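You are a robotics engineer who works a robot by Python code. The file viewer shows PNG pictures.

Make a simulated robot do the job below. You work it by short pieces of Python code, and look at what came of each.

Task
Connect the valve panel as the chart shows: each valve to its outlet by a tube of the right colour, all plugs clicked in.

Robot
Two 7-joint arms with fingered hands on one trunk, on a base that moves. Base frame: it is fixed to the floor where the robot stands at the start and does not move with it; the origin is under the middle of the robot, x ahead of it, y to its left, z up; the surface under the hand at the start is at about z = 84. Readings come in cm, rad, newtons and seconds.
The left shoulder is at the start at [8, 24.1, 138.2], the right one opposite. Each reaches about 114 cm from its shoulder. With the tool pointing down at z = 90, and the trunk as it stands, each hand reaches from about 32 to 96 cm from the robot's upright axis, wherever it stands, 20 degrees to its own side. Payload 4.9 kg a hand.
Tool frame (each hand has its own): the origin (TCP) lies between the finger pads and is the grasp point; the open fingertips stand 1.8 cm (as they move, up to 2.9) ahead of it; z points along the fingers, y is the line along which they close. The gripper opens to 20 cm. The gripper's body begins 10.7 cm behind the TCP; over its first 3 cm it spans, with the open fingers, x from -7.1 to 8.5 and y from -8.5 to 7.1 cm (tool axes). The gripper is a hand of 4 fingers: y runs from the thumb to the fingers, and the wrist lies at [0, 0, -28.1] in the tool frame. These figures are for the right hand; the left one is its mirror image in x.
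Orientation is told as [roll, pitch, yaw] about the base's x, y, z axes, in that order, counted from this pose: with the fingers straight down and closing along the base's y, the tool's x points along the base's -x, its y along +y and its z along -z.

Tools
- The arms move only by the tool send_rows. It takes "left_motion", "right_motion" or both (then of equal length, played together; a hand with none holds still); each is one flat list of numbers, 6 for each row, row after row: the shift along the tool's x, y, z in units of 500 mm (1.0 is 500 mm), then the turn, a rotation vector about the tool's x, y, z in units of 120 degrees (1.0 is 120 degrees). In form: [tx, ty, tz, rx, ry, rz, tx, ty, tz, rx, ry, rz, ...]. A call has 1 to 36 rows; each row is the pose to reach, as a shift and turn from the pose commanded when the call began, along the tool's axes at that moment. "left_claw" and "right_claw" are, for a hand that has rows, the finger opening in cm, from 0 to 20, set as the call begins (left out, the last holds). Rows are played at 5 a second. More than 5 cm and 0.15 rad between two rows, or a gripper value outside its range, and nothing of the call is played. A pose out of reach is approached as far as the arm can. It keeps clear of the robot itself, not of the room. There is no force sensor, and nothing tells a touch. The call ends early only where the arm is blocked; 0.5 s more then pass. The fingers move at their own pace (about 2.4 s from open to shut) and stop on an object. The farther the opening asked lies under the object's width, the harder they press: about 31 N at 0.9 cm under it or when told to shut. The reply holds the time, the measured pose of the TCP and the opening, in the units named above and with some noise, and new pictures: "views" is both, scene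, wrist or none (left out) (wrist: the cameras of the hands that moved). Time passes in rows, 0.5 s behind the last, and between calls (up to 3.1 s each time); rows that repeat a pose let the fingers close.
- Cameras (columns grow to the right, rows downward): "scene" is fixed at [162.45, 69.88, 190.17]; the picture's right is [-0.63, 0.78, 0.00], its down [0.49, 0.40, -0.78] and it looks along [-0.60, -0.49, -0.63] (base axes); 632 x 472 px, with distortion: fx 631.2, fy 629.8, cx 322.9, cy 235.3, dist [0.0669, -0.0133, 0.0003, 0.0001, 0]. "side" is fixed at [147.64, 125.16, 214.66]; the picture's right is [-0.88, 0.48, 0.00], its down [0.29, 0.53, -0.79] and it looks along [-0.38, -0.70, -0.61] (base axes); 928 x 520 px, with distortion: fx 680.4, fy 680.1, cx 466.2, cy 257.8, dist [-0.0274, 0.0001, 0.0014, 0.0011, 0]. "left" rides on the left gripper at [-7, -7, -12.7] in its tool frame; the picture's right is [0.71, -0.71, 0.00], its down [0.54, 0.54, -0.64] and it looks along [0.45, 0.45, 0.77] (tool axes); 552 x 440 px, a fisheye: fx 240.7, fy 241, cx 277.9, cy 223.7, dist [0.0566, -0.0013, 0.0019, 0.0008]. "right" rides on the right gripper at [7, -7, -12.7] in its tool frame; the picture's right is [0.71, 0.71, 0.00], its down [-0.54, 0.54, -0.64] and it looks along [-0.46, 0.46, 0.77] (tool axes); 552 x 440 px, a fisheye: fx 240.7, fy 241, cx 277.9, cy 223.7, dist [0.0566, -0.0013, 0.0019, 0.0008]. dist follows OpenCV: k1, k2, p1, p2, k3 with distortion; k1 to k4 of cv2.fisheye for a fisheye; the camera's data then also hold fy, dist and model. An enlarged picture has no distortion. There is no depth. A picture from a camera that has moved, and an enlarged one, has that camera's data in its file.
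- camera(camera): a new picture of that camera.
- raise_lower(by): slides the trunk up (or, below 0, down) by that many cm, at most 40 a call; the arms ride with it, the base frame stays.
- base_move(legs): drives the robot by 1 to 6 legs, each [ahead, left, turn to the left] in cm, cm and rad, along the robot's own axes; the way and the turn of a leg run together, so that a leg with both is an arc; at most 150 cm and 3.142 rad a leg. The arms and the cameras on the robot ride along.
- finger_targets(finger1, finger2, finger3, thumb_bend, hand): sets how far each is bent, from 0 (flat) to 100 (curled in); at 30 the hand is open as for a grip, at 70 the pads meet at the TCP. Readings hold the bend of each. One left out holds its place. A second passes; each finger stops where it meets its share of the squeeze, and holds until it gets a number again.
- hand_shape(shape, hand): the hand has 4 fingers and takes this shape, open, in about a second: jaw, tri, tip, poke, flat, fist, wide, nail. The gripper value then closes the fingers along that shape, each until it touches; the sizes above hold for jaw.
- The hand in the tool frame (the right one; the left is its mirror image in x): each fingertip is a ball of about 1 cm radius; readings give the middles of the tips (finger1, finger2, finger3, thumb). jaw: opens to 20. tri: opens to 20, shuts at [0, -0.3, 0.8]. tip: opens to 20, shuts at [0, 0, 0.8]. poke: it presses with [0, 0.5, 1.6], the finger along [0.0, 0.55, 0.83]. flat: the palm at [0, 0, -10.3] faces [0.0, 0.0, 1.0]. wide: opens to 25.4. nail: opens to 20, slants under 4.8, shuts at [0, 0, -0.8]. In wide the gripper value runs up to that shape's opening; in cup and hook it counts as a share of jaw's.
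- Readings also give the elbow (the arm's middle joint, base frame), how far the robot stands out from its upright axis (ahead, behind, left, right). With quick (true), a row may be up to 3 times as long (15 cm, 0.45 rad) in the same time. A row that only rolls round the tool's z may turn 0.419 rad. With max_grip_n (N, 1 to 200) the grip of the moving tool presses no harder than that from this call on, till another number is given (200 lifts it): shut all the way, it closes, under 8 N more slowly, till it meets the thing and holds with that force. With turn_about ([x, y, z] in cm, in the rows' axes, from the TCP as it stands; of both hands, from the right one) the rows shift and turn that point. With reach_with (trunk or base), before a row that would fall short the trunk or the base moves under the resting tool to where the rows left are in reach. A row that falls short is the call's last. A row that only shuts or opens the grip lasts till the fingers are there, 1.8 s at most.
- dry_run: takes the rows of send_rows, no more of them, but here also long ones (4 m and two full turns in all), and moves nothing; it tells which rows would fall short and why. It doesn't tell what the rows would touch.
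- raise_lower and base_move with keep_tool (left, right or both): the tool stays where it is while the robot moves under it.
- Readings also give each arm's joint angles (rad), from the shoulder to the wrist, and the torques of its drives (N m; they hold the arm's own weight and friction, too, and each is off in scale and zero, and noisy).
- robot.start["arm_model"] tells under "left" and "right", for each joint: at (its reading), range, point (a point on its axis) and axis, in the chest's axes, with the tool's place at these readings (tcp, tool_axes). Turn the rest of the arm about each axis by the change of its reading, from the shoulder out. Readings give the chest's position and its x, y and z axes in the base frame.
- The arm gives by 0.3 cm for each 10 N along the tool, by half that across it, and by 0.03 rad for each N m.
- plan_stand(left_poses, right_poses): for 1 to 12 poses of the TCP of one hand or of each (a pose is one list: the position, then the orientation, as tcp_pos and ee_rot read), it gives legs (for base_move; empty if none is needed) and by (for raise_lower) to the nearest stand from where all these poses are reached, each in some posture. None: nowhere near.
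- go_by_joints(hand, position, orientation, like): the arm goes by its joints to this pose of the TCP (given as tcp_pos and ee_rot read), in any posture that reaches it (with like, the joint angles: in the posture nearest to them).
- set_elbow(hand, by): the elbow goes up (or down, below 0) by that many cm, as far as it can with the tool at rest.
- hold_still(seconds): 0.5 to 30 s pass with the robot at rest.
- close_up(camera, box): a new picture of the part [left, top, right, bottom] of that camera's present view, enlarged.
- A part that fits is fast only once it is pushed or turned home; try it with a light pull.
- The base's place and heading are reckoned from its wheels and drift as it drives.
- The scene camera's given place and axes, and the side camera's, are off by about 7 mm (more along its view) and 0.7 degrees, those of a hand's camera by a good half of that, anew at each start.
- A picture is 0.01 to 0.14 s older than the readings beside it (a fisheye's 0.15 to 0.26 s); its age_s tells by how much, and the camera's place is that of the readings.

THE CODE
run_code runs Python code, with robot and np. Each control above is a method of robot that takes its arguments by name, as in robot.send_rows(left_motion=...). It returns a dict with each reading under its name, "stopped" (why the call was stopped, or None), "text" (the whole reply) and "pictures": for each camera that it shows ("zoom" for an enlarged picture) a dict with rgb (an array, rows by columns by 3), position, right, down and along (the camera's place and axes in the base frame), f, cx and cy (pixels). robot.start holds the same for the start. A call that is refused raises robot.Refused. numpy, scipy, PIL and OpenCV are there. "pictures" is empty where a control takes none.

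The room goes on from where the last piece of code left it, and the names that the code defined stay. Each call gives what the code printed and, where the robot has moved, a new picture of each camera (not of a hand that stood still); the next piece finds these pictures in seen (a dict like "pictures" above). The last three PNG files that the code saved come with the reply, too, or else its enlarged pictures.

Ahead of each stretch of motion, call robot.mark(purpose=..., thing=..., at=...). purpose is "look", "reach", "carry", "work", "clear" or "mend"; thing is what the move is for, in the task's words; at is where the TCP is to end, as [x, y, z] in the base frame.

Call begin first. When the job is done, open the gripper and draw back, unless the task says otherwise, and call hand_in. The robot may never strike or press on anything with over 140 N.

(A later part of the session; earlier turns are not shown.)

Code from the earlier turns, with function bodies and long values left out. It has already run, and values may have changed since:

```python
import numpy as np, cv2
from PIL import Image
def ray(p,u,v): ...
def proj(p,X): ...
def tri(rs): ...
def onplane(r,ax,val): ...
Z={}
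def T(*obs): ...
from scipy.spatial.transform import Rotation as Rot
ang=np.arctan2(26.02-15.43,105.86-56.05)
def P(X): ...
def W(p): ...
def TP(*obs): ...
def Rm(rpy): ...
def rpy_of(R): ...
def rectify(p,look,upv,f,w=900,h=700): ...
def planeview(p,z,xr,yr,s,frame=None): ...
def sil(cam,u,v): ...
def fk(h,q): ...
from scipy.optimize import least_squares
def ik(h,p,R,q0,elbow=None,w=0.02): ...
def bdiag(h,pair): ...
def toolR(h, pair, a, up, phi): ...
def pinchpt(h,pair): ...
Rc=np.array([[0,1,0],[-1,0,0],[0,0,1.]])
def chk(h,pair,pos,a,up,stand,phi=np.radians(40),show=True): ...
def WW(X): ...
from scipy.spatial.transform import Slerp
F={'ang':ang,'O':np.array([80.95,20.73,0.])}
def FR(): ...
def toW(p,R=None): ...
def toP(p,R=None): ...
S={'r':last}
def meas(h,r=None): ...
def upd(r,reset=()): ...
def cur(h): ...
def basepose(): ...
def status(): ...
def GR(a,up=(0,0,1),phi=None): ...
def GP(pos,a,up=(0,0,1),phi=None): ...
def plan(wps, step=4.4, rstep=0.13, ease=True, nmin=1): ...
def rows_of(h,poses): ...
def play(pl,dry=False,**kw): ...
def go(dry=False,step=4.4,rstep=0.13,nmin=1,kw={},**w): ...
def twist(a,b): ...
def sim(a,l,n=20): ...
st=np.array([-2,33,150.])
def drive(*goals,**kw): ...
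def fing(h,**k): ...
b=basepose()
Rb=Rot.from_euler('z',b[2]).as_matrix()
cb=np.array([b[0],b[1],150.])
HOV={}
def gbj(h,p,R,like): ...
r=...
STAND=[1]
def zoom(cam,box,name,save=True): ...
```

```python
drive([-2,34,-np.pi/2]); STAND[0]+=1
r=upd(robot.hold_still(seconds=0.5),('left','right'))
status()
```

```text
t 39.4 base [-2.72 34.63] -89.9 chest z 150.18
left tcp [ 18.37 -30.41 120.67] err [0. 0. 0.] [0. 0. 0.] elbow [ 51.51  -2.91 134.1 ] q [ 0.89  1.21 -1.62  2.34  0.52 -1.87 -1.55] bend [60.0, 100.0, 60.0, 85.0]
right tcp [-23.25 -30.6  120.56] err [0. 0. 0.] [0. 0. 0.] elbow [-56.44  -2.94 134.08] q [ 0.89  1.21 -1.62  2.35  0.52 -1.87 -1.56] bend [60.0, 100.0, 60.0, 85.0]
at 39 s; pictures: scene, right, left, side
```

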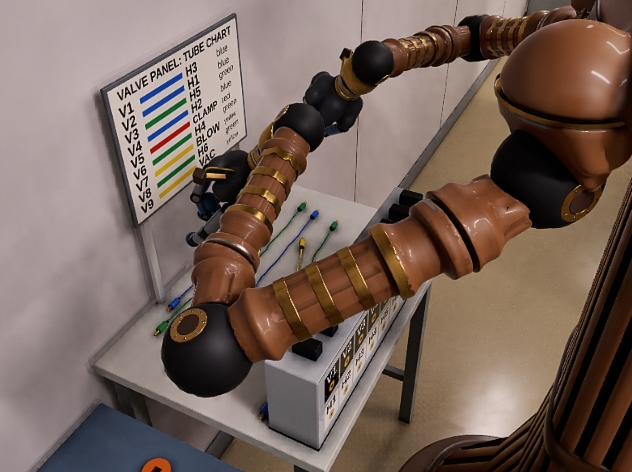

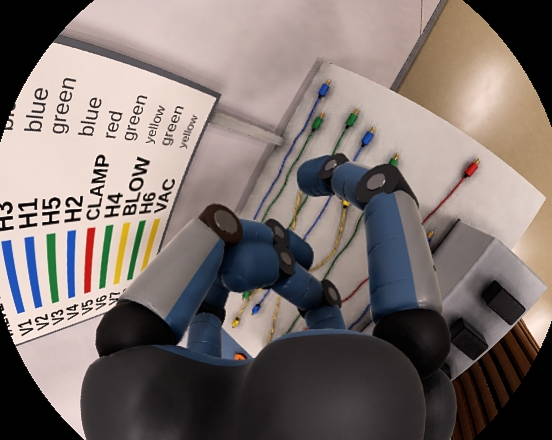

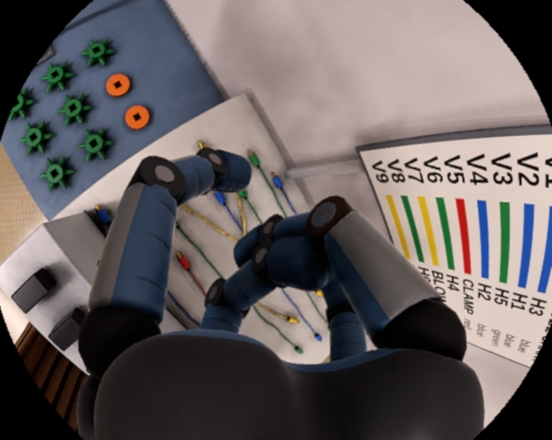

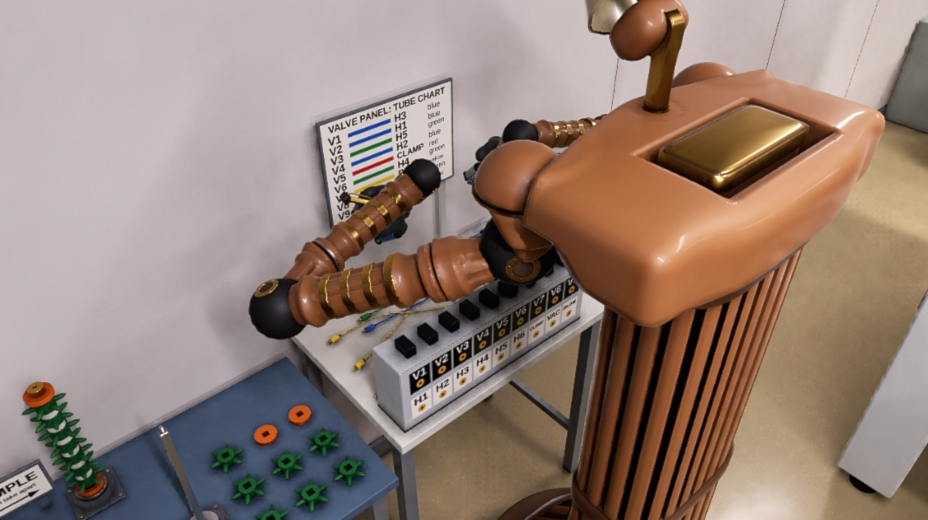

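```python
zoom('right',[295,70,400,175],'k2')
zoom('left',[185,125,300,220],'k3')
zoom('left',[255,275,345,365],'k4')
```

```text
at 39 s; pictures: k2.png, k3.png, k4.png
```

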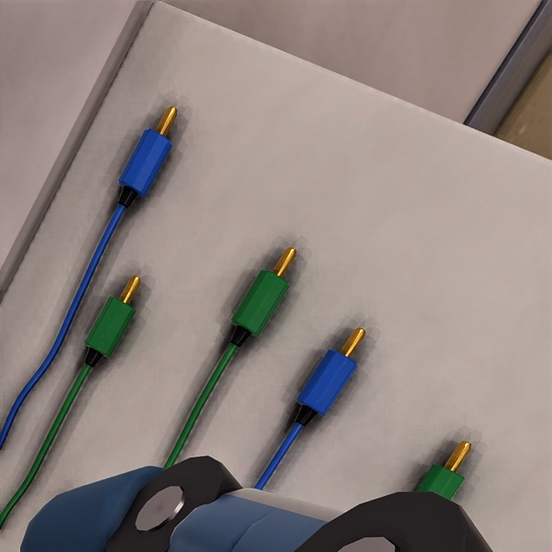

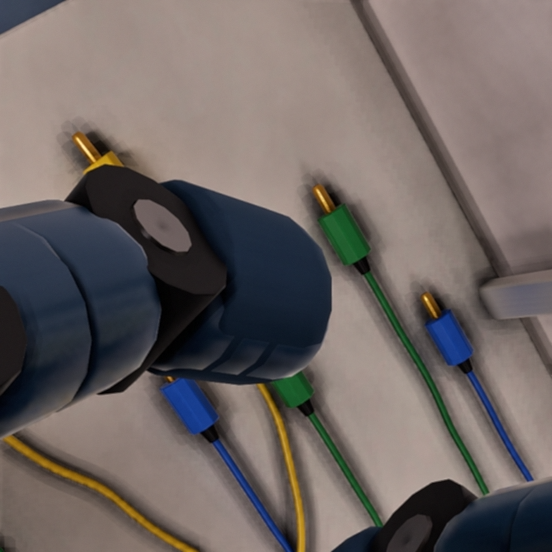

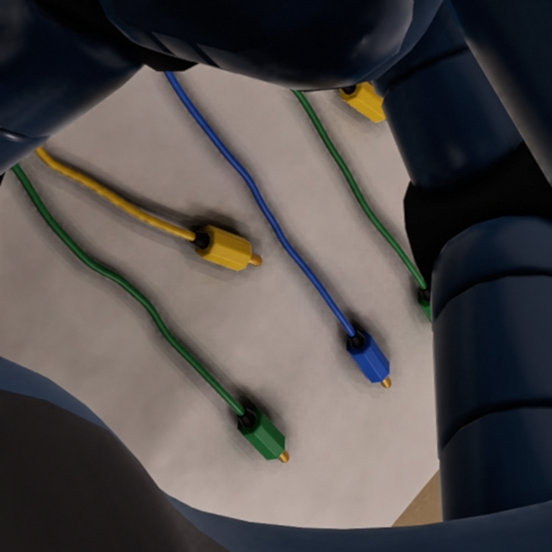

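```python
from scipy.spatial import ConvexHull
from scipy.ndimage import map_coordinates, gaussian_filter
DL={k:np.zeros(6) for k in ['left','right','scene','side']}  # mount corrections, camera axes: shift cm, rotvec
def camP(p,dl=None,Fr=None):
    # corrected camera in the panel frame
    cam=p['cam']; d=DL[cam] if dl is None else dl
    Rw=np.stack([p['right'],p['down'],p['along']],1); u_,_,vt=np.linalg.svd(Rw); Rw=u_@vt
    pos=np.array(p['position'])+Rw@d[:3]; Rw=Rw@Rot.from_rotvec(d[3:]).as_matrix()
    Fr=Fr or (FS0 if cam in('scene','side') else FST.get(p['stand'],F))
    Rf=Rot.from_euler('z',Fr['ang']).as_matrix()
    pos=Rf.T@(pos-Fr['O']); Rw=Rf.T@Rw
    q=dict(p); q.update(position=pos,right=Rw[:,0],down=Rw[:,1],along=Rw[:,2]); return q
FS0={'ang':ang,'O':np.array([80.95,20.73,0.])}; FST={0:dict(FS0),1:dict(FS0)}
for k in ['r1','r2']: Z[k].update(cam='right',stand=0)
for k in ['s1','s2','s3']: Z[k].update(cam='side',stand=0)
for k in ['c1','c2','c3','c4']: Z[k].update(cam='scene',stand=0)
PL=dict(af=1.42,bl=2.6,pl=1.4,pr=0.28)
def frame_of(a):
    a=np.array(a,float)/np.linalg.norm(a); up=np.array([0,0,1.]) if abs(a[2])<0.95 else np.array([0,1.,0])
    y=np.cross(up,a);y/=np.linalg.norm(y); return np.stack([a,y,np.cross(a,y)],1)
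def ring(x,r,n,ph=0): t=np.arange(n)*2*np.pi/n+ph; return np.stack([np.full(n,x),r*np.cos(t),r*np.sin(t)],1)
def plugparts(roll=0):
    rb=PL['af']/2/np.cos(np.pi/8)
    body=np.r_[ring(0,rb,8,np.pi/8+roll),ring(-PL['bl'],rb,8,np.pi/8+roll)]
    pin=np.r_[ring(0,PL['pr'],16),ring(PL['pl']-0.25,PL['pr'],16),ring(PL['pl']-0.08,PL['pr']*0.75,16),ring(PL['pl'],PL['pr']*0.45,16)]
    boot=np.r_[ring(-PL['bl'],0.42,12),ring(-PL['bl']-0.8,0.28,12)]
    return body,pin,boot
def score(p,col):
    key='_s'+col
    if key in Z[p['name']]: return Z[p['name']][key]
    im=gaussian_filter(p['rgb'].astype(float),(0.8,0.8,0)); r,g,b=im[...,0],im[...,1],im[...,2]; s=r+g+b+40
    sc={'y':(np.minimum(r,1.25*g)-b)/s*2.2,'g':(g-np.maximum(r,b))/s*3,'b':(b-g*1.15-0.35*r)/s*3+0.3,'r':(r-np.maximum(g,b))/s*2,'pin':(0.5*(r+g)-b)/s*2.5}[col]
    Z[p['name']][key]=sc; return sc
def contour(c,pos,Rp,roll,sp=4):
    out=[]; parts=[x@Rp.T+pos for x in plugparts(roll)]; uv=[proj(c,x) for x in parts]; hs=[ConvexHull(u).vertices for u in uv]
    loc=plugparts(roll)
    for k in (0,1):
        h=hs[k]; other=[uv[j][hs[j]].astype(np.float32) for j in range(3) if j!=k]
        for i in range(len(h)):
            i0,i1=h[i],h[(i+1)%len(h)]; a,b=uv[k][i0],uv[k][i1]; L=np.linalg.norm(b-a)
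            if L<1e-6: continue
            n=max(1,int(L/sp)); nr=np.array([(b-a)[1],-(b-a)[0]])/L
            for t in (np.arange(n)+.5)/n:
                q=a+(b-a)*t
                if any(cv2.pointPolygonTest(o,(float(q[0]),float(q[1])),True)>-2 for o in other[:(1 if k==0 else 2)]): continue
                out.append((k,i0,i1,t,q,nr))
    return out
def edges(c,col,pos,Rp,roll,w):
    cs=contour(c,pos,Rp,roll); H,Wd=c['rgb'].shape[:2]; res=[]; ts=np.arange(-w,w+.01,.5)
    for k,i0,i1,t,q,nr in cs:
        if not(3<q[0]<Wd-4 and 3<q[1]<H-4): continue
        sc=score(c,col if k==0 else 'pin'); pts=q[None]+ts[:,None]*nr[None]
        f=lambda o:map_coordinates(sc,[(pts+o*nr)[:,1],(pts+o*nr)[:,0]],order=1,mode='nearest')
        g=f(-1.2)-f(1.2); j=np.argmax(g*np.exp(-0.5*(ts/(w*0.9))**2))
        if g[j]>0.08 and 0<j<len(ts)-1: res.append((k,i0,i1,t,pts[j],nr,min(g[j]/0.25,1)))
    return res,len(cs)
def eres(c,E,pos,Rp,roll):
    if not E: return np.zeros(0)
    loc=plugparts(roll); X=np.array([loc[k][i0]*(1-t)+loc[k][i1]*t for k,i0,i1,t,_,_,_ in E])
    uv=proj(c,X@Rp.T+pos); return ((uv-np.array([e[4] for e in E]))*np.array([e[5] for e in E])).sum(1)*np.array([e[6] for e in E])
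def dirv(yaw,pit): return np.array([np.cos(yaw)*np.cos(pit),np.sin(yaw)*np.cos(pit),np.sin(pit)])
def C(name): Z[name]['name']=name; return camP(Z[name])
def fitplug(names,col,x0,sig,ws=(14,9,5,3,3),verbose=True):
    # x: front-face centre (3), yaw, pitch, roll ; sig: prior widths
    x=np.array(x0,float); x0=x.copy(); sig=np.array(sig,float); cs=[C(n) for n in names]
    for w in ws:
        Es=[edges(c,col,x[:3],frame_of(dirv(x[3],x[4])),x[5],w) for c in cs]
        def f(x):
            Rp=frame_of(dirv(x[3],x[4])); e=np.concatenate([eres(c,E[0],x[:3],Rp,x[5]) for c,E in zip(cs,Es)])
            sc=max(w/4,0.8); e=np.sign(e)*sc*np.sqrt(np.log1p((e/sc)**2))
            return np.r_[e*0.4,(x-x0)/sig]
        x=least_squares(f,x,x_scale=np.minimum(sig,0.1)).x
    Rp=frame_of(dirv(x[3],x[4])); info=[]
    for c,E in zip(cs,Es):
        e=eres(c,E[0],x[:3],Rp,x[5]); info.append('%d/%d'%((np.abs(e)<1.2).sum(),E[1]))
    if verbose: print(names,col,x[:3],'yaw %.1f pitch %.1f roll %.0f'%tuple(np.degrees(x[3:])),info)
    return x
def draw(name,plugs=(),pts=(),out=None,crop=None,scale=1):
    c=C(name); im=np.ascontiguousarray(c['rgb'].copy())
    if scale!=1: im=cv2.resize(im,None,fx=scale,fy=scale,interpolation=cv2.INTER_CUBIC)
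    sc=lambda u:((u+0.5)*scale-0.5)
    for x in plugs:
        Rp=frame_of(dirv(x[3],x[4]))
        for part in plugparts(x[5]):
            uv=proj(c,part@Rp.T+x[:3]); h=ConvexHull(uv).vertices
            cv2.polylines(im,[(sc(uv[h])*16).astype(np.int32)],True,(255,0,255),1,cv2.LINE_AA,4)
    for X in pts:
        u=sc(proj(c,X)[0]); cv2.drawMarker(im,(int(round(u[0])),int(round(u[1]))),(0,255,255),cv2.MARKER_CROSS,9,1)
    if crop is not None:
        u=sc(proj(c,crop[0])[0]); r=crop[1]; im=np.pad(im,((r,r),(r,r),(0,0))); x,y=int(np.clip(u[0],0,im.shape[1]-2*r)),int(np.clip(u[1],0,im.shape[0]-2*r)); im=im[y:y+2*r,x:x+2*r]
    if out: Image.fromarray(im).save(out+'.png')
    return im
def init2(name,tip,back,z=84.72):
    c=C(name); A=onplane(ray(c,*tip),2,z); B=onplane(ray(c,*back),2,z); a=(A-B)/np.linalg.norm(A-B)
    return np.r_[(A+B)/2+a*1.0,np.arctan2(a[1],a[0]),0,0]
OB={}
flat=[1,1,0.01,0.2,0.005,0.01]
for nm,lst in {'r2':[('b1R',(150,4),(115,100)),('g1R',(129,171),(100,241)),('g2R',(227,169),(190,241)),('b2R',(261,240),(225,301)),('y1R',(186,401),(179,451)),('y2R',(94,335),(84,392)),('g3R',(302,320),(269,375))],
 'k2':[('b1R',(175,107),(124,207)),('g1R',(137,276),(88,366)),('g2R',(294,248),(235,346)),('b2R',(363,328),(299,425))],
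 'k1':[('b1R',(370,123),(298,152)),('g1R',(257,195),(201,215)),('g2R',(291,251),(231,266)),('b2R',(256,309),(201,321)),('g3R',(214,381),(163,391)),('rR',(272,502),(218,497))],
 'k3':[('g1L',(318,185),(365,273)),('b1L',(425,292),(468,372))],
 'k4':[('y1R',(262,262),(194,236)),('b2R',(388,387),(353,337)),('g3R',(287,462),(243,414))]}.items():
    xs=[]
    for pn,a,b in lst:
        print(pn,end=' '); x=fitplug([nm],pn[0],init2(nm,a,b),flat,ws=(6,4,3,3)); xs.append(x); OB[nm,pn]=x
    draw(nm,xs,out='o'+nm,scale=1.5)
```

```text
b1R ['r2'] b [-39.16 -49.76  84.72] yaw -179.1 pitch -0.0 roll -0 ['55/57']
g1R ['r2'] g [-31.87 -46.97  84.72] yaw -180.1 pitch 0.0 roll -0 ['46/46']
g2R ['r2'] g [-36.06 -40.69  84.72] yaw -180.1 pitch -0.0 roll 0 ['45/45']
b2R ['r2'] b [-34.4  -35.76  84.72] yaw -179.5 pitch -0.0 roll 0 ['40/42']
y1R ['r2'] y [-21.44 -33.17  84.72] yaw -153.4 pitch 0.0 roll 0 ['34/34']
y2R ['r2'] y [-21.19 -43.76  84.72] yaw -162.6 pitch 0.0 roll -0 ['34/37']
g3R ['r2'] g [-32.36 -28.79  84.72] yaw -175.6 pitch 0.0 roll 0 ['40/40']
b1R ['k2'] b [-40.69 -50.17  84.72] yaw -178.3 pitch -0.0 roll 0 ['57/61']
g1R ['k2'] g [-33.43 -47.39  84.72] yaw -179.2 pitch 0.0 roll 0 ['58/58']
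g2R ['k2'] g [-37.61 -41.12  84.72] yaw -179.1 pitch 0.0 roll -0 ['57/61']
b2R ['k2'] b [-35.98 -36.2   84.72] yaw -179.4 pitch 0.0 roll -0 ['61/63']
b1R ['k1'] b [-39.72 -49.56  84.72] yaw -178.4 pitch -0.0 roll 0 ['48/48']
g1R ['k1'] g [-32.43 -46.79  84.72] yaw -178.8 pitch -0.0 roll 0 ['38/39']
g2R ['k1'] g [-36.63 -40.51  84.72] yaw 181.1 pitch 0.0 roll -0 ['39/39']
b2R ['k1'] b [-34.98 -35.6   84.72] yaw -178.8 pitch -0.0 roll -0 ['36/36']
g3R ['k1'] g [-32.93 -28.62  84.72] yaw -175.3 pitch -0.0 roll -0 ['34/34']
rR ['k1'] r [-41.25 -15.06  84.72] yaw 173.4 pitch -0.0 roll -0 ['33/35']
g1L ['k3'] g [ 19.79 -46.32  84.72] yaw 0.7 pitch 0.0 roll -0 ['58/58']
b1L ['k3'] b [ 12.51 -48.61  84.72] yaw 0.9 pitch 0.0 roll 0 ['52/53']
y1R ['k4'] y [-23.08 -33.28  84.72] yaw -154.6 pitch -0.0 roll 0 ['35/46']
b2R ['k4'] b [-36.01 -35.92  84.72] yaw -179.4 pitch -0.0 roll 0 ['39/40']
g3R ['k4'] g [-34.02 -28.9   84.72] yaw -175.6 pitch -0.0 roll -0 ['36/40']
at 39 s; pictures: ok1.png, ok3.png, ok4.png
```

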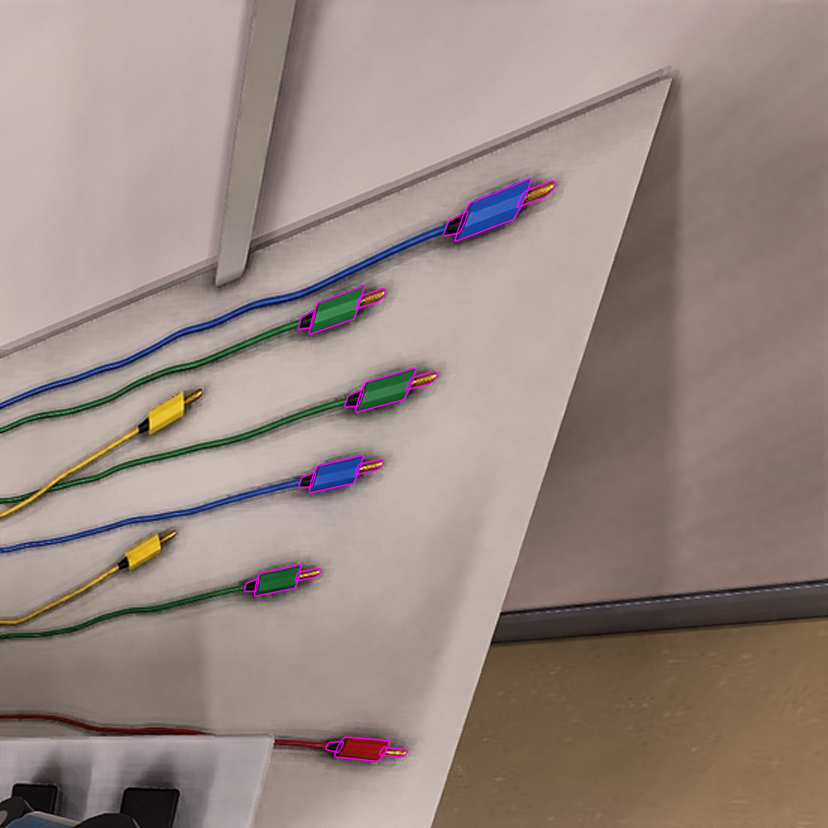

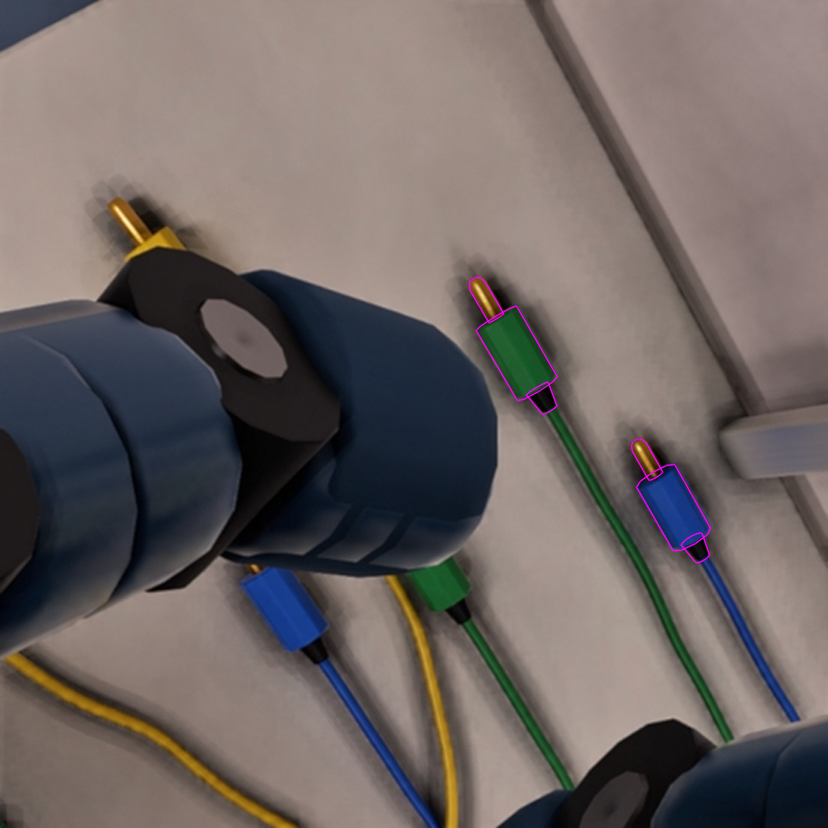

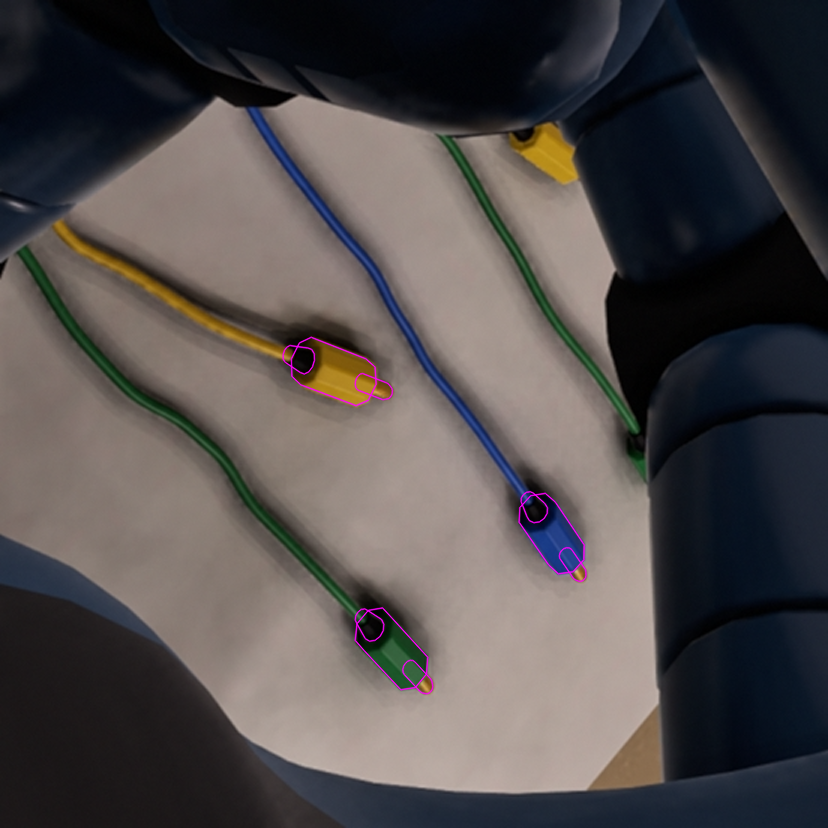

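```python
print(onplane(ray(C('k3'),76,132),2,84.72))
PG={'y1L':np.r_[28.2,-37.6,84.72,np.radians(9),0,0],'y1R':np.r_[-23.05,-33.45,84.72,np.radians(-154),0,0]}
BACK=1.7; TZ=84.0
def grasp_pose(x,h=0.0,phi=None):
    a=dirv(x[3],0); p=np.array(x[:3])-a*BACK; p[2]=TZ+1.0+h; return GP(p,a,phi=phi)
def midpose(A,B,t,tr=None):
    tr=t if tr is None else tr
    return A[0]*(1-t)+B[0]*t, Slerp([0,1],Rot.from_matrix([A[1],B[1]]))(tr).as_matrix()
w={h:[grasp_pose(PG[n],9)] for h,n in [('left','y1L'),('right','y1R')]}
go(dry=True,**w)
```

```text
[ 28.24 -37.75  84.72]
rows 12 every row is in reach
left fingertips at the last pose, as now bent (base frame): [[113.6, -7.7, 93.9], [112.1, -11.9, 100.5], [116.0, -14.0, 93.9], [111.1, -12.3, 95.1]]
right fingertips at the last pose, as now bent (base frame): [[64.5, -12.9, 94.0], [68.9, -13.9, 100.6], [68.8, -18.4, 94.0], [69.8, -13.2, 95.2]]
at 39 s; pictures: scene, side
```

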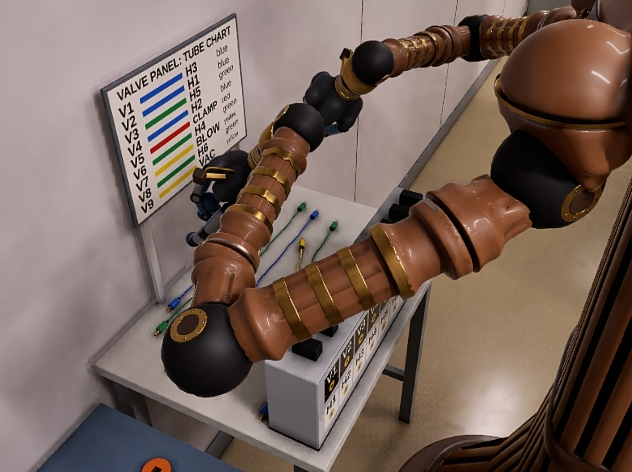

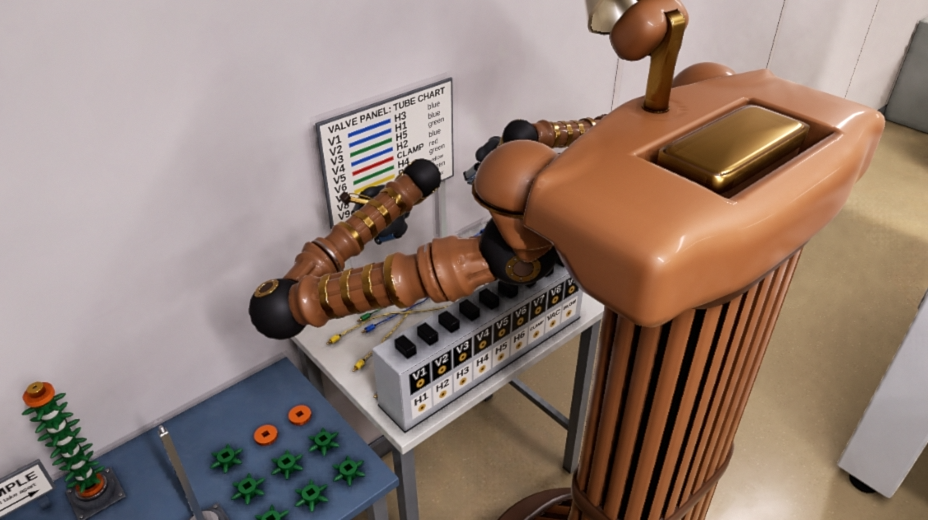

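```python
def mark(purpose,thing,p): robot.mark(purpose=purpose,thing=thing,at=[float(x) for x in toW(p)])
FULL={'left':(552,440),'right':(552,440),'scene':(632,472),'side':(928,520)}
def camnow(cam):
    if cam in('scene','side'): p=dict(Z[cam+'0'])
    else:
        pw,Rw=meas(cam); s=-1 if cam=='left' else 1; p=dict(Z[cam+'0'])
        p.update(position=pw+Rw@MOUNT[cam][0],right=Rw@MOUNT[cam][1][:,0],down=Rw@MOUNT[cam][1][:,1],along=Rw@MOUNT[cam][1][:,2])
    p.update(cam=cam,stand=STAND[0]); return camP(p)
MOUNT={}
for h in ['left','right']:
    pw,Rw=meas(h,robot.start); p=Z[h+'0']; MOUNT[h]=(Rw.T@(p['position']-pw),Rw.T@np.stack([p['right'],p['down'],p['along']],1))
def zat(cam,X,size,name,save=True):
    u=proj(camnow(cam),X)[0]; Wd,H=FULL[cam]; sx=size/2; sy=size/2*(1 if cam in('left','right') else H/Wd)
    cx=np.clip(u[0],sx,Wd-sx); cy=np.clip(u[1],sy,H-sy)
    p=zoom(cam,[cx-sx,cy-sy,cx+sx,cy+sy],name,save); p['name']=name
    if cam in('left','right'): p['tcp']=meas(cam); p['tips']=np.array(S['r'][cam+'_fingertips'])
    return p
mark('reach','yellow tube for V7 to BLOW',grasp_pose(PG['y1L'])[0])
go(**w); status()
zat('left',PG['y1L'][:3],110,'m1'); zat('right',PG['y1R'][:3],110,'m2')
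```

```text
t 43.1 base [-2.72 34.63] -89.9 chest z 150.22
left tcp [ 25.95 -37.88  94.33] err [-0.04  0.07 -0.26] [-0.    0.    0.15] elbow [ 33.61 -13.04 133.05] q [ 0.38  1.2  -1.87  1.15  0.97 -1.8  -0.51] bend [60.0, 100.0, 60.0, 85.0]
right tcp [-21.06 -32.36  94.63] err [-0.02  0.11  0.04] [ 0.28 -0.06 -0.09] elbow [-40.98  -4.79 121.5 ] q [ 0.55  0.88 -1.72  1.64  0.29 -1.97 -0.95] bend [60.0, 100.0, 60.0, 85.0]
at 43 s; pictures: scene, right, left, side, m1.png, m2.png
```

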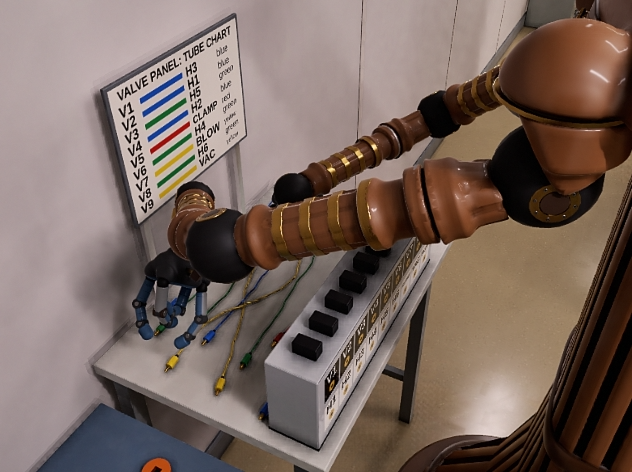

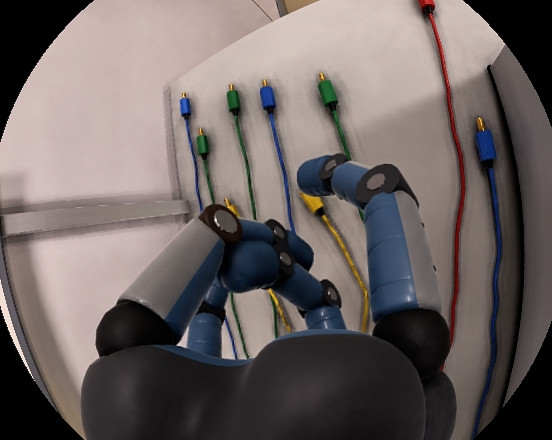

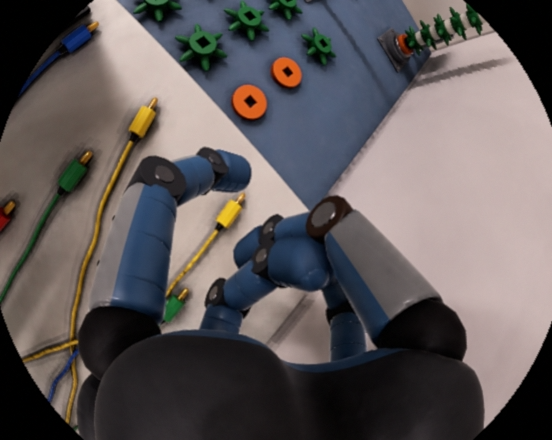

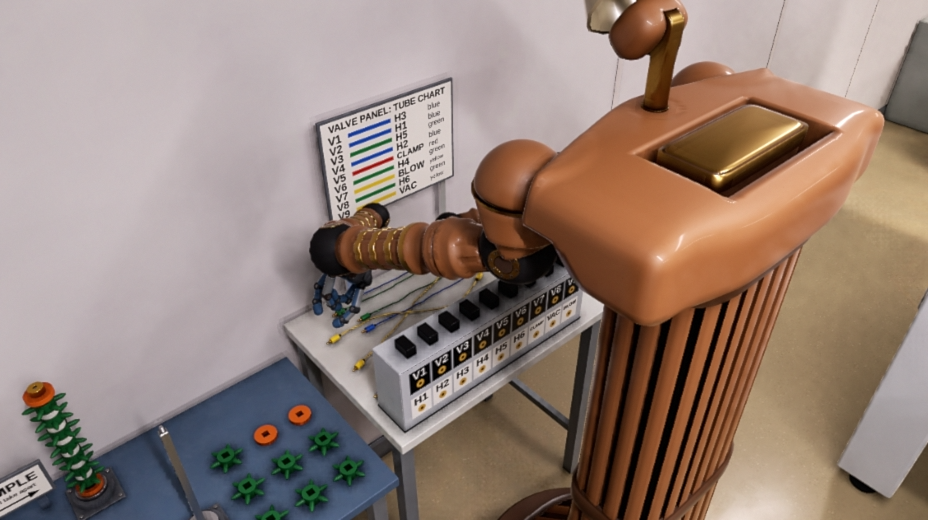

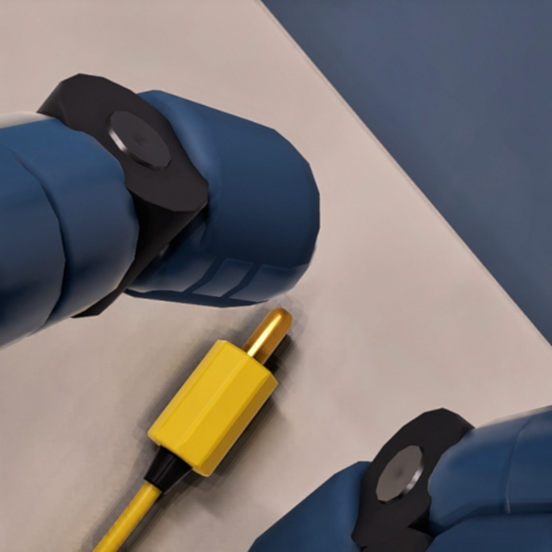

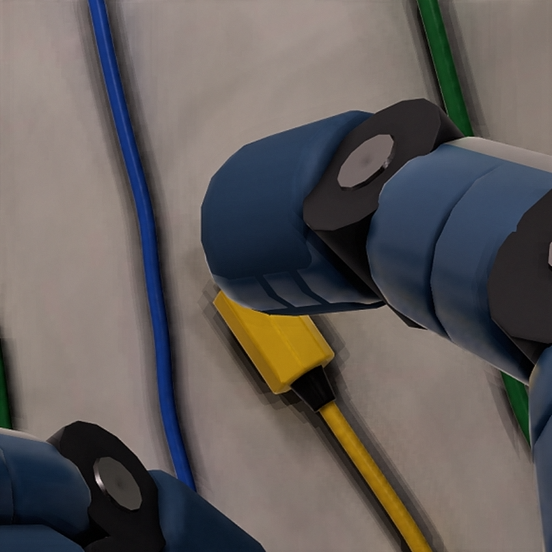

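```python
r=robot.camera(camera='left'); print(r.keys()); print(r['text'][:300])
def zoom(cam,box,name,save=True):
    r=robot.close_up(camera=cam,box=[int(round(b)) for b in box]); p=dict(r["pictures"]["zoom"]); p['cam']=cam; p['stand']=STAND[0]; p['name']=name; Z[name]=p
    if save: Image.fromarray(p["rgb"]).save(name+".png")
    return p
zat('left',PG['y1L'][:3],100,'m1',0); zat('right',PG['y1R'][:3],100,'m2',0)
zoom('right',[170,65,285,180],'m3',0); zoom('right',[280,50,380,150],'m4',0); zoom('right',[430,90,530,190],'m5',0)
zoom('left',[50,85,165,200],'m6',0); zoom('left',[30,0,130,100],'m7',0)
zoom('left',[0,170,100,270],'m8',0)
def sheet(ims,out,cols=3):
    ims=list(ims); h=max(i.shape[0] for i in ims); w=max(i.shape[1] for i in ims); rows=(len(ims)+cols-1)//cols
    S_=np.zeros((rows*h,min(cols,len(ims))*w,3),np.uint8)
    for k,i in enumerate(ims): S_[(k//cols)*h:(k//cols)*h+i.shape[0],(k%cols)*w:(k%cols)*w+i.shape[1]]=i
    Image.fromarray(S_).save(out+'.png')
G={'b1R':OB['k2','b1R'],'g1R':OB['k2','g1R'],'g2R':OB['k2','g2R'],'b2R':OB['k2','b2R'],'g3R':OB['k4','g3R'],'y1L':PG['y1L'],'y1R':PG['y1R'],
 'g1L':OB['k3','g1L'],'b1L':OB['k3','b1L'],'b3R':np.r_[-25.5,-14.8,84.72,np.radians(177),0,0],'y2L':np.r_[27,-24.9,84.72,np.radians(20),0,0],'g3L':np.r_[19,-24.2,84.72,np.radians(9),0,0],'b3L':np.r_[27.6,-13.6,84.72,0,0,0],'rL':np.r_[10.5,-21.2,84.72,np.radians(-6),0,0]}
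VIS={'m1':['y1L'],'m2':['y1R'],'m3':['b1R','g1R','g2R','b2R'],'m4':['g3R'],'m5':['b3R'],'m6':['y2L','g3L'],'m7':['b3L'],'m8':['rL']}
sheet([draw(n,[G[k] for k in VIS[n]]) for n in VIS],'a',4)
```

```text
dict_keys(['stopped', 'text', 'taken', 'pictures'])
taken
at 43 s; pictures: none, as the robot has not moved
```

View /workdir/runs/start0/a.png

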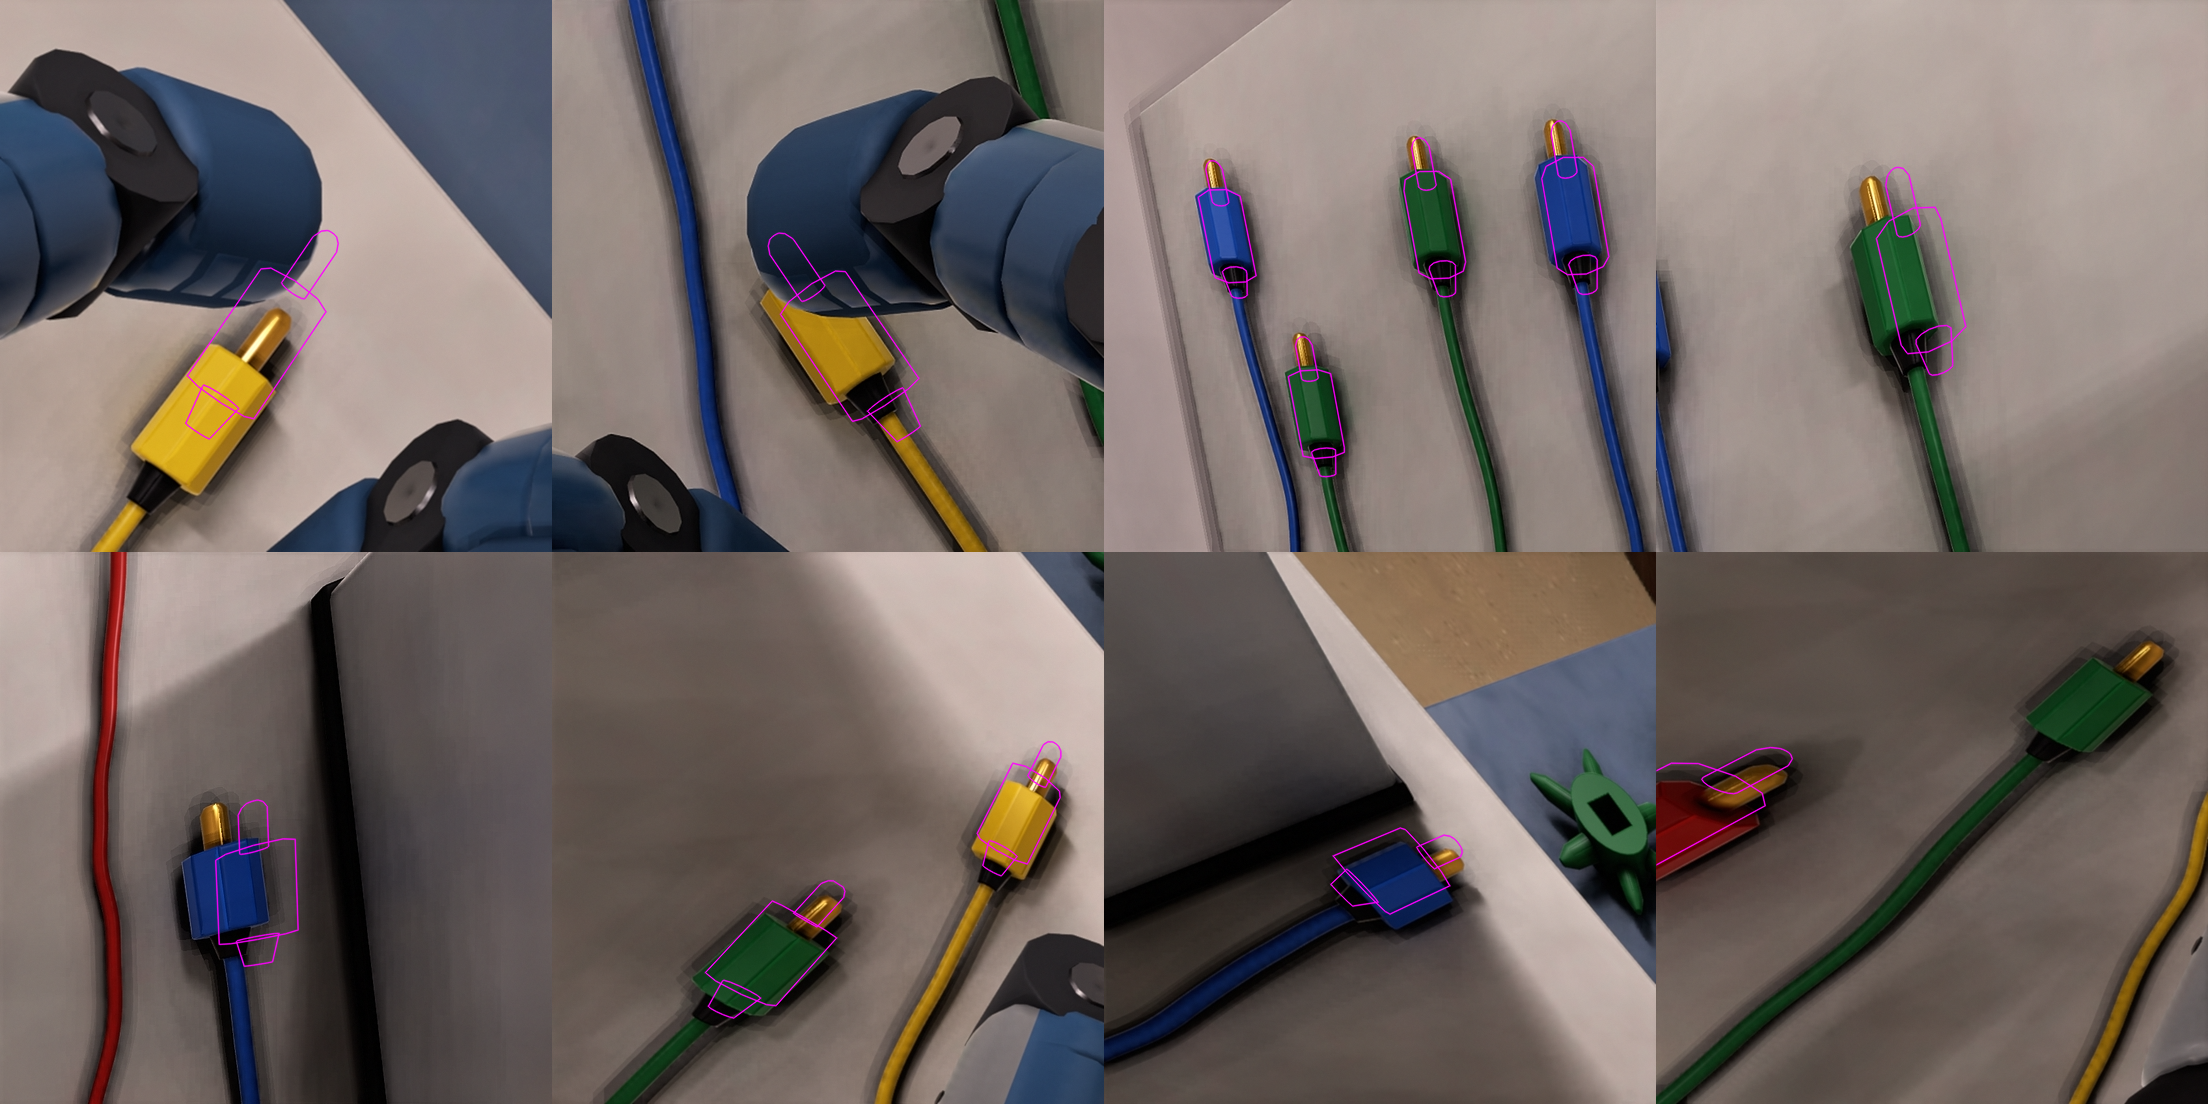

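```python
def coarse(name,col,x0,rng=1.6,dyaw=(0,),axes=None,st=0.12):
    c=C(name); best=(-1e9,None); H,Wd=c['rgb'].shape[:2]
    sb,sp_=np.clip(score(c,col),0,0.5),np.clip(score(c,'pin'),0,0.5)
    for dy in dyaw:
        x=np.array(x0,float); x[3]+=np.radians(dy); Rp=frame_of(dirv(x[3],x[4])); cs=contour(c,x[:3],Rp,x[5],sp=5)
        q=np.array([e[4] for e in cs]); nr=np.array([e[5] for e in cs]); k=np.array([e[0] for e in cs])
        ax=np.eye(3)[:2] if axes is None else np.array(axes)
        g=np.arange(-rng,rng+1e-6,st); D=(g[:,None,None]*ax[0]+g[None,:,None]*ax[1]).reshape(-1,3)
        du=proj(c,x[:3]+D)-proj(c,x[:3]); pxs=c['f']/np.linalg.norm(x[:3]-c['position']); o=max(2.0,0.12*pxs)
        tot=np.zeros(len(D))
        for kk,sc in ((0,sb),(1,sp_)):
            if not (k==kk).any(): continue
            for sg in (-1,1):
                pts=(q[k==kk]+sg*o*nr[k==kk])[None]+du[:,None]
                tot-=sg*map_coordinates(sc,[pts[...,1],pts[...,0]],order=1,mode='nearest').sum(1)
        j=np.argmax(tot)
        if tot[j]>best[0]: x[:3]+=D[j]; best=(tot[j],x)
    return best[1]
def find(name,pn,x0,rng=1.6,dyaw=(-6,-3,0,3,6),v=True):
    x=coarse(name,pn[0],x0,rng,dyaw); 
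    if v: print(pn,end=' ')
    x=fitplug([name],pn[0],x,flat,ws=(7,4,3,3),verbose=v); OB[name,pn]=x; return x
VIS.pop('m8')
for n in VIS:
    for k in VIS[n]: find(n,k,G[k])
G0={k:v.copy() for k,v in G.items()}
G0.update(g2L=np.r_[15.7,-39.7,84.72,0,0,0],b2L=np.r_[17.4,-35,84.72,0.04,0,0],y2R=np.r_[-22.7,-44.1,84.72,np.radians(-162),0,0],rR=np.r_[-42.3,-15.6,84.72,np.radians(173),0,0])
for k in G0: G0[k][0]+=1.5; G0[k][1]+=0.3
for n,ks in {'r1':['b1L','g1L','g2L','b2L','y1L','y2L','g3L','rL','b3L'],'r2':['b3R'],'c3':['b1L','g1L','g2L','b2L','y1L','y2L','g3L'],'s3':['b1L','g1L','g2L','b2L','y1L','y2L'],'c4':['b1R','g1R','g2R','b2R','y1R','y2R','g3R']}.items():
    for k in ks: find(n,k,G0[k],rng=2.0,dyaw=(0,))
sheet([draw(n,[OB[n,k] for (m,k) in OB if m==n]) for n in ['m1','m2','m3','m4','m5','m6','m7','r1','c3','c4','s3']],'a',4)
```

```text
y1L ['m1'] y [ 26.41 -37.91  84.72] yaw 5.5 pitch 0.0 roll 0 ['116/132']
y1R ['m2'] y [-23.51 -33.96  84.72] yaw -152.1 pitch 0.0 roll -0 ['54/125']
b1R ['m3'] b [-40.8  -50.28  84.72] yaw -178.2 pitch -0.0 roll -0 ['68/77']
g1R ['m3'] g [-33.62 -47.49  84.72] yaw -178.4 pitch -0.0 roll 0 ['68/78']
g2R ['m3'] g [-37.74 -41.27  84.72] yaw -177.9 pitch -0.0 roll -0 ['71/84']
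b2R ['m3'] b [-36.12 -36.42  84.72] yaw -179.0 pitch -0.0 roll 0 ['79/90']
g3R ['m4'] g [-34.11 -29.55  84.72] yaw -175.8 pitch -0.0 roll 0 ['89/110']
b3R ['m5'] b [-25.78 -15.53  84.72] yaw 180.8 pitch 0.0 roll -0 ['81/98']
y2L ['m6'] y [ 26.46 -25.16  84.72] yaw 18.7 pitch -0.0 roll -0 ['71/81']
g3L ['m6'] g [ 18.56 -24.36  84.72] yaw 4.3 pitch -0.0 roll -0 ['86/106']
b3L ['m7'] b [ 27.3  -13.98  84.72] yaw 2.4 pitch -0.0 roll 0 ['55/83']
b1L ['r1'] b [ 14.06 -48.53  84.72] yaw 1.3 pitch -0.0 roll 0 ['28/29']
g1L ['r1'] g [ 21.33 -46.24  84.72] yaw 1.1 pitch -0.0 roll 0 ['24/25']
g2L ['r1'] g [ 17.1  -39.8   84.72] yaw 0.8 pitch -0.0 roll -0 ['21/27']
b2L ['r1'] b [ 18.7  -35.14  84.72] yaw 1.1 pitch -0.0 roll -0 ['23/24']
y1L ['r1'] y [ 28.26 -37.75  84.72] yaw 7.3 pitch -0.0 roll 0 ['23/24']
y2L ['r1'] y [ 28.37 -25.01  84.72] yaw 19.9 pitch -0.0 roll 0 ['19/20']
g3L ['r1'] g [ 20.51 -24.13  84.72] yaw 5.6 pitch 0.0 roll -0 ['23/24']
rL ['r1'] r [ 12.03 -21.21  84.72] yaw -6.1 pitch -0.0 roll 0 ['28/30']
b3L ['r1'] b [ 29.14 -13.78  84.72] yaw -0.2 pitch 0.0 roll 0 ['20/22']
b3R ['r2'] b [-23.93 -14.6   84.72] yaw 180.0 pitch -0.0 roll -0 ['34/34']
b1L ['c3'] b [ 13.4  -47.62  84.72] yaw 0.2 pitch 0.0 roll 0 ['43/45']
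g1L ['c3'] g [ 20.62 -45.42  84.72] yaw -0.4 pitch 0.0 roll 0 ['47/49']
g2L ['c3'] g [ 16.52 -39.02  84.72] yaw -0.1 pitch 0.0 roll 0 ['45/46']
b2L ['c3'] b [ 18.15 -34.42  84.72] yaw -0.4 pitch 0.0 roll 0 ['48/49']
y1L ['c3'] y [ 27.66 -37.06  84.72] yaw 4.7 pitch 0.0 roll -0 ['49/49']
y2L ['c3'] y [ 27.9  -24.46  84.72] yaw 18.6 pitch 0.0 roll 0 ['47/51']
g3L ['c3'] g [ 20.09 -23.53  84.72] yaw 5.0 pitch 0.0 roll -0 ['49/50']
b1L ['s3'] b [ 14.34 -47.63  84.72] yaw 1.1 pitch 0.0 roll 0 ['42/44']
g1L ['s3'] g [ 21.63 -45.34  84.72] yaw 0.6 pitch -0.0 roll -0 ['45/46']
g2L ['s3'] g [ 17.42 -38.92  84.72] yaw 0.9 pitch -0.0 roll 0 ['45/46']
b2L ['s3'] b [ 19.04 -34.23  84.72] yaw 0.5 pitch 0.0 roll -0 ['44/46']
y1L ['s3'] y [ 28.69 -36.84  84.72] yaw 5.8 pitch 0.0 roll -0 ['44/46']
y2L ['s3'] y [ 28.8  -24.07  84.72] yaw 18.8 pitch -0.0 roll -0 ['45/45']
b1R ['c4'] b [-39.21 -48.31  84.72] yaw -178.9 pitch -0.0 roll -0 ['42/43']
g1R ['c4'] g [-32.   -45.62  84.72] yaw -179.1 pitch -0.0 roll -0 ['40/46']
g2R ['c4'] g [-36.08 -39.35  84.72] yaw -179.1 pitch -0.0 roll -0 ['37/44']
b2R ['c4'] b [-34.45 -34.48  84.72] yaw -179.2 pitch -0.0 roll -0 ['41/44']
y1R ['c4'] y [-21.61 -32.05  84.72] yaw -155.1 pitch -0.0 roll -0 ['41/45']
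y2R ['c4'] y [-21.43 -42.58  84.72] yaw -162.3 pitch -0.0 roll -0 ['43/46']
g3R ['c4'] g [-32.37 -27.59  84.72] yaw -175.3 pitch -0.0 roll -0 ['42/46']
at 43 s; pictures: none, as the robot has not moved
```

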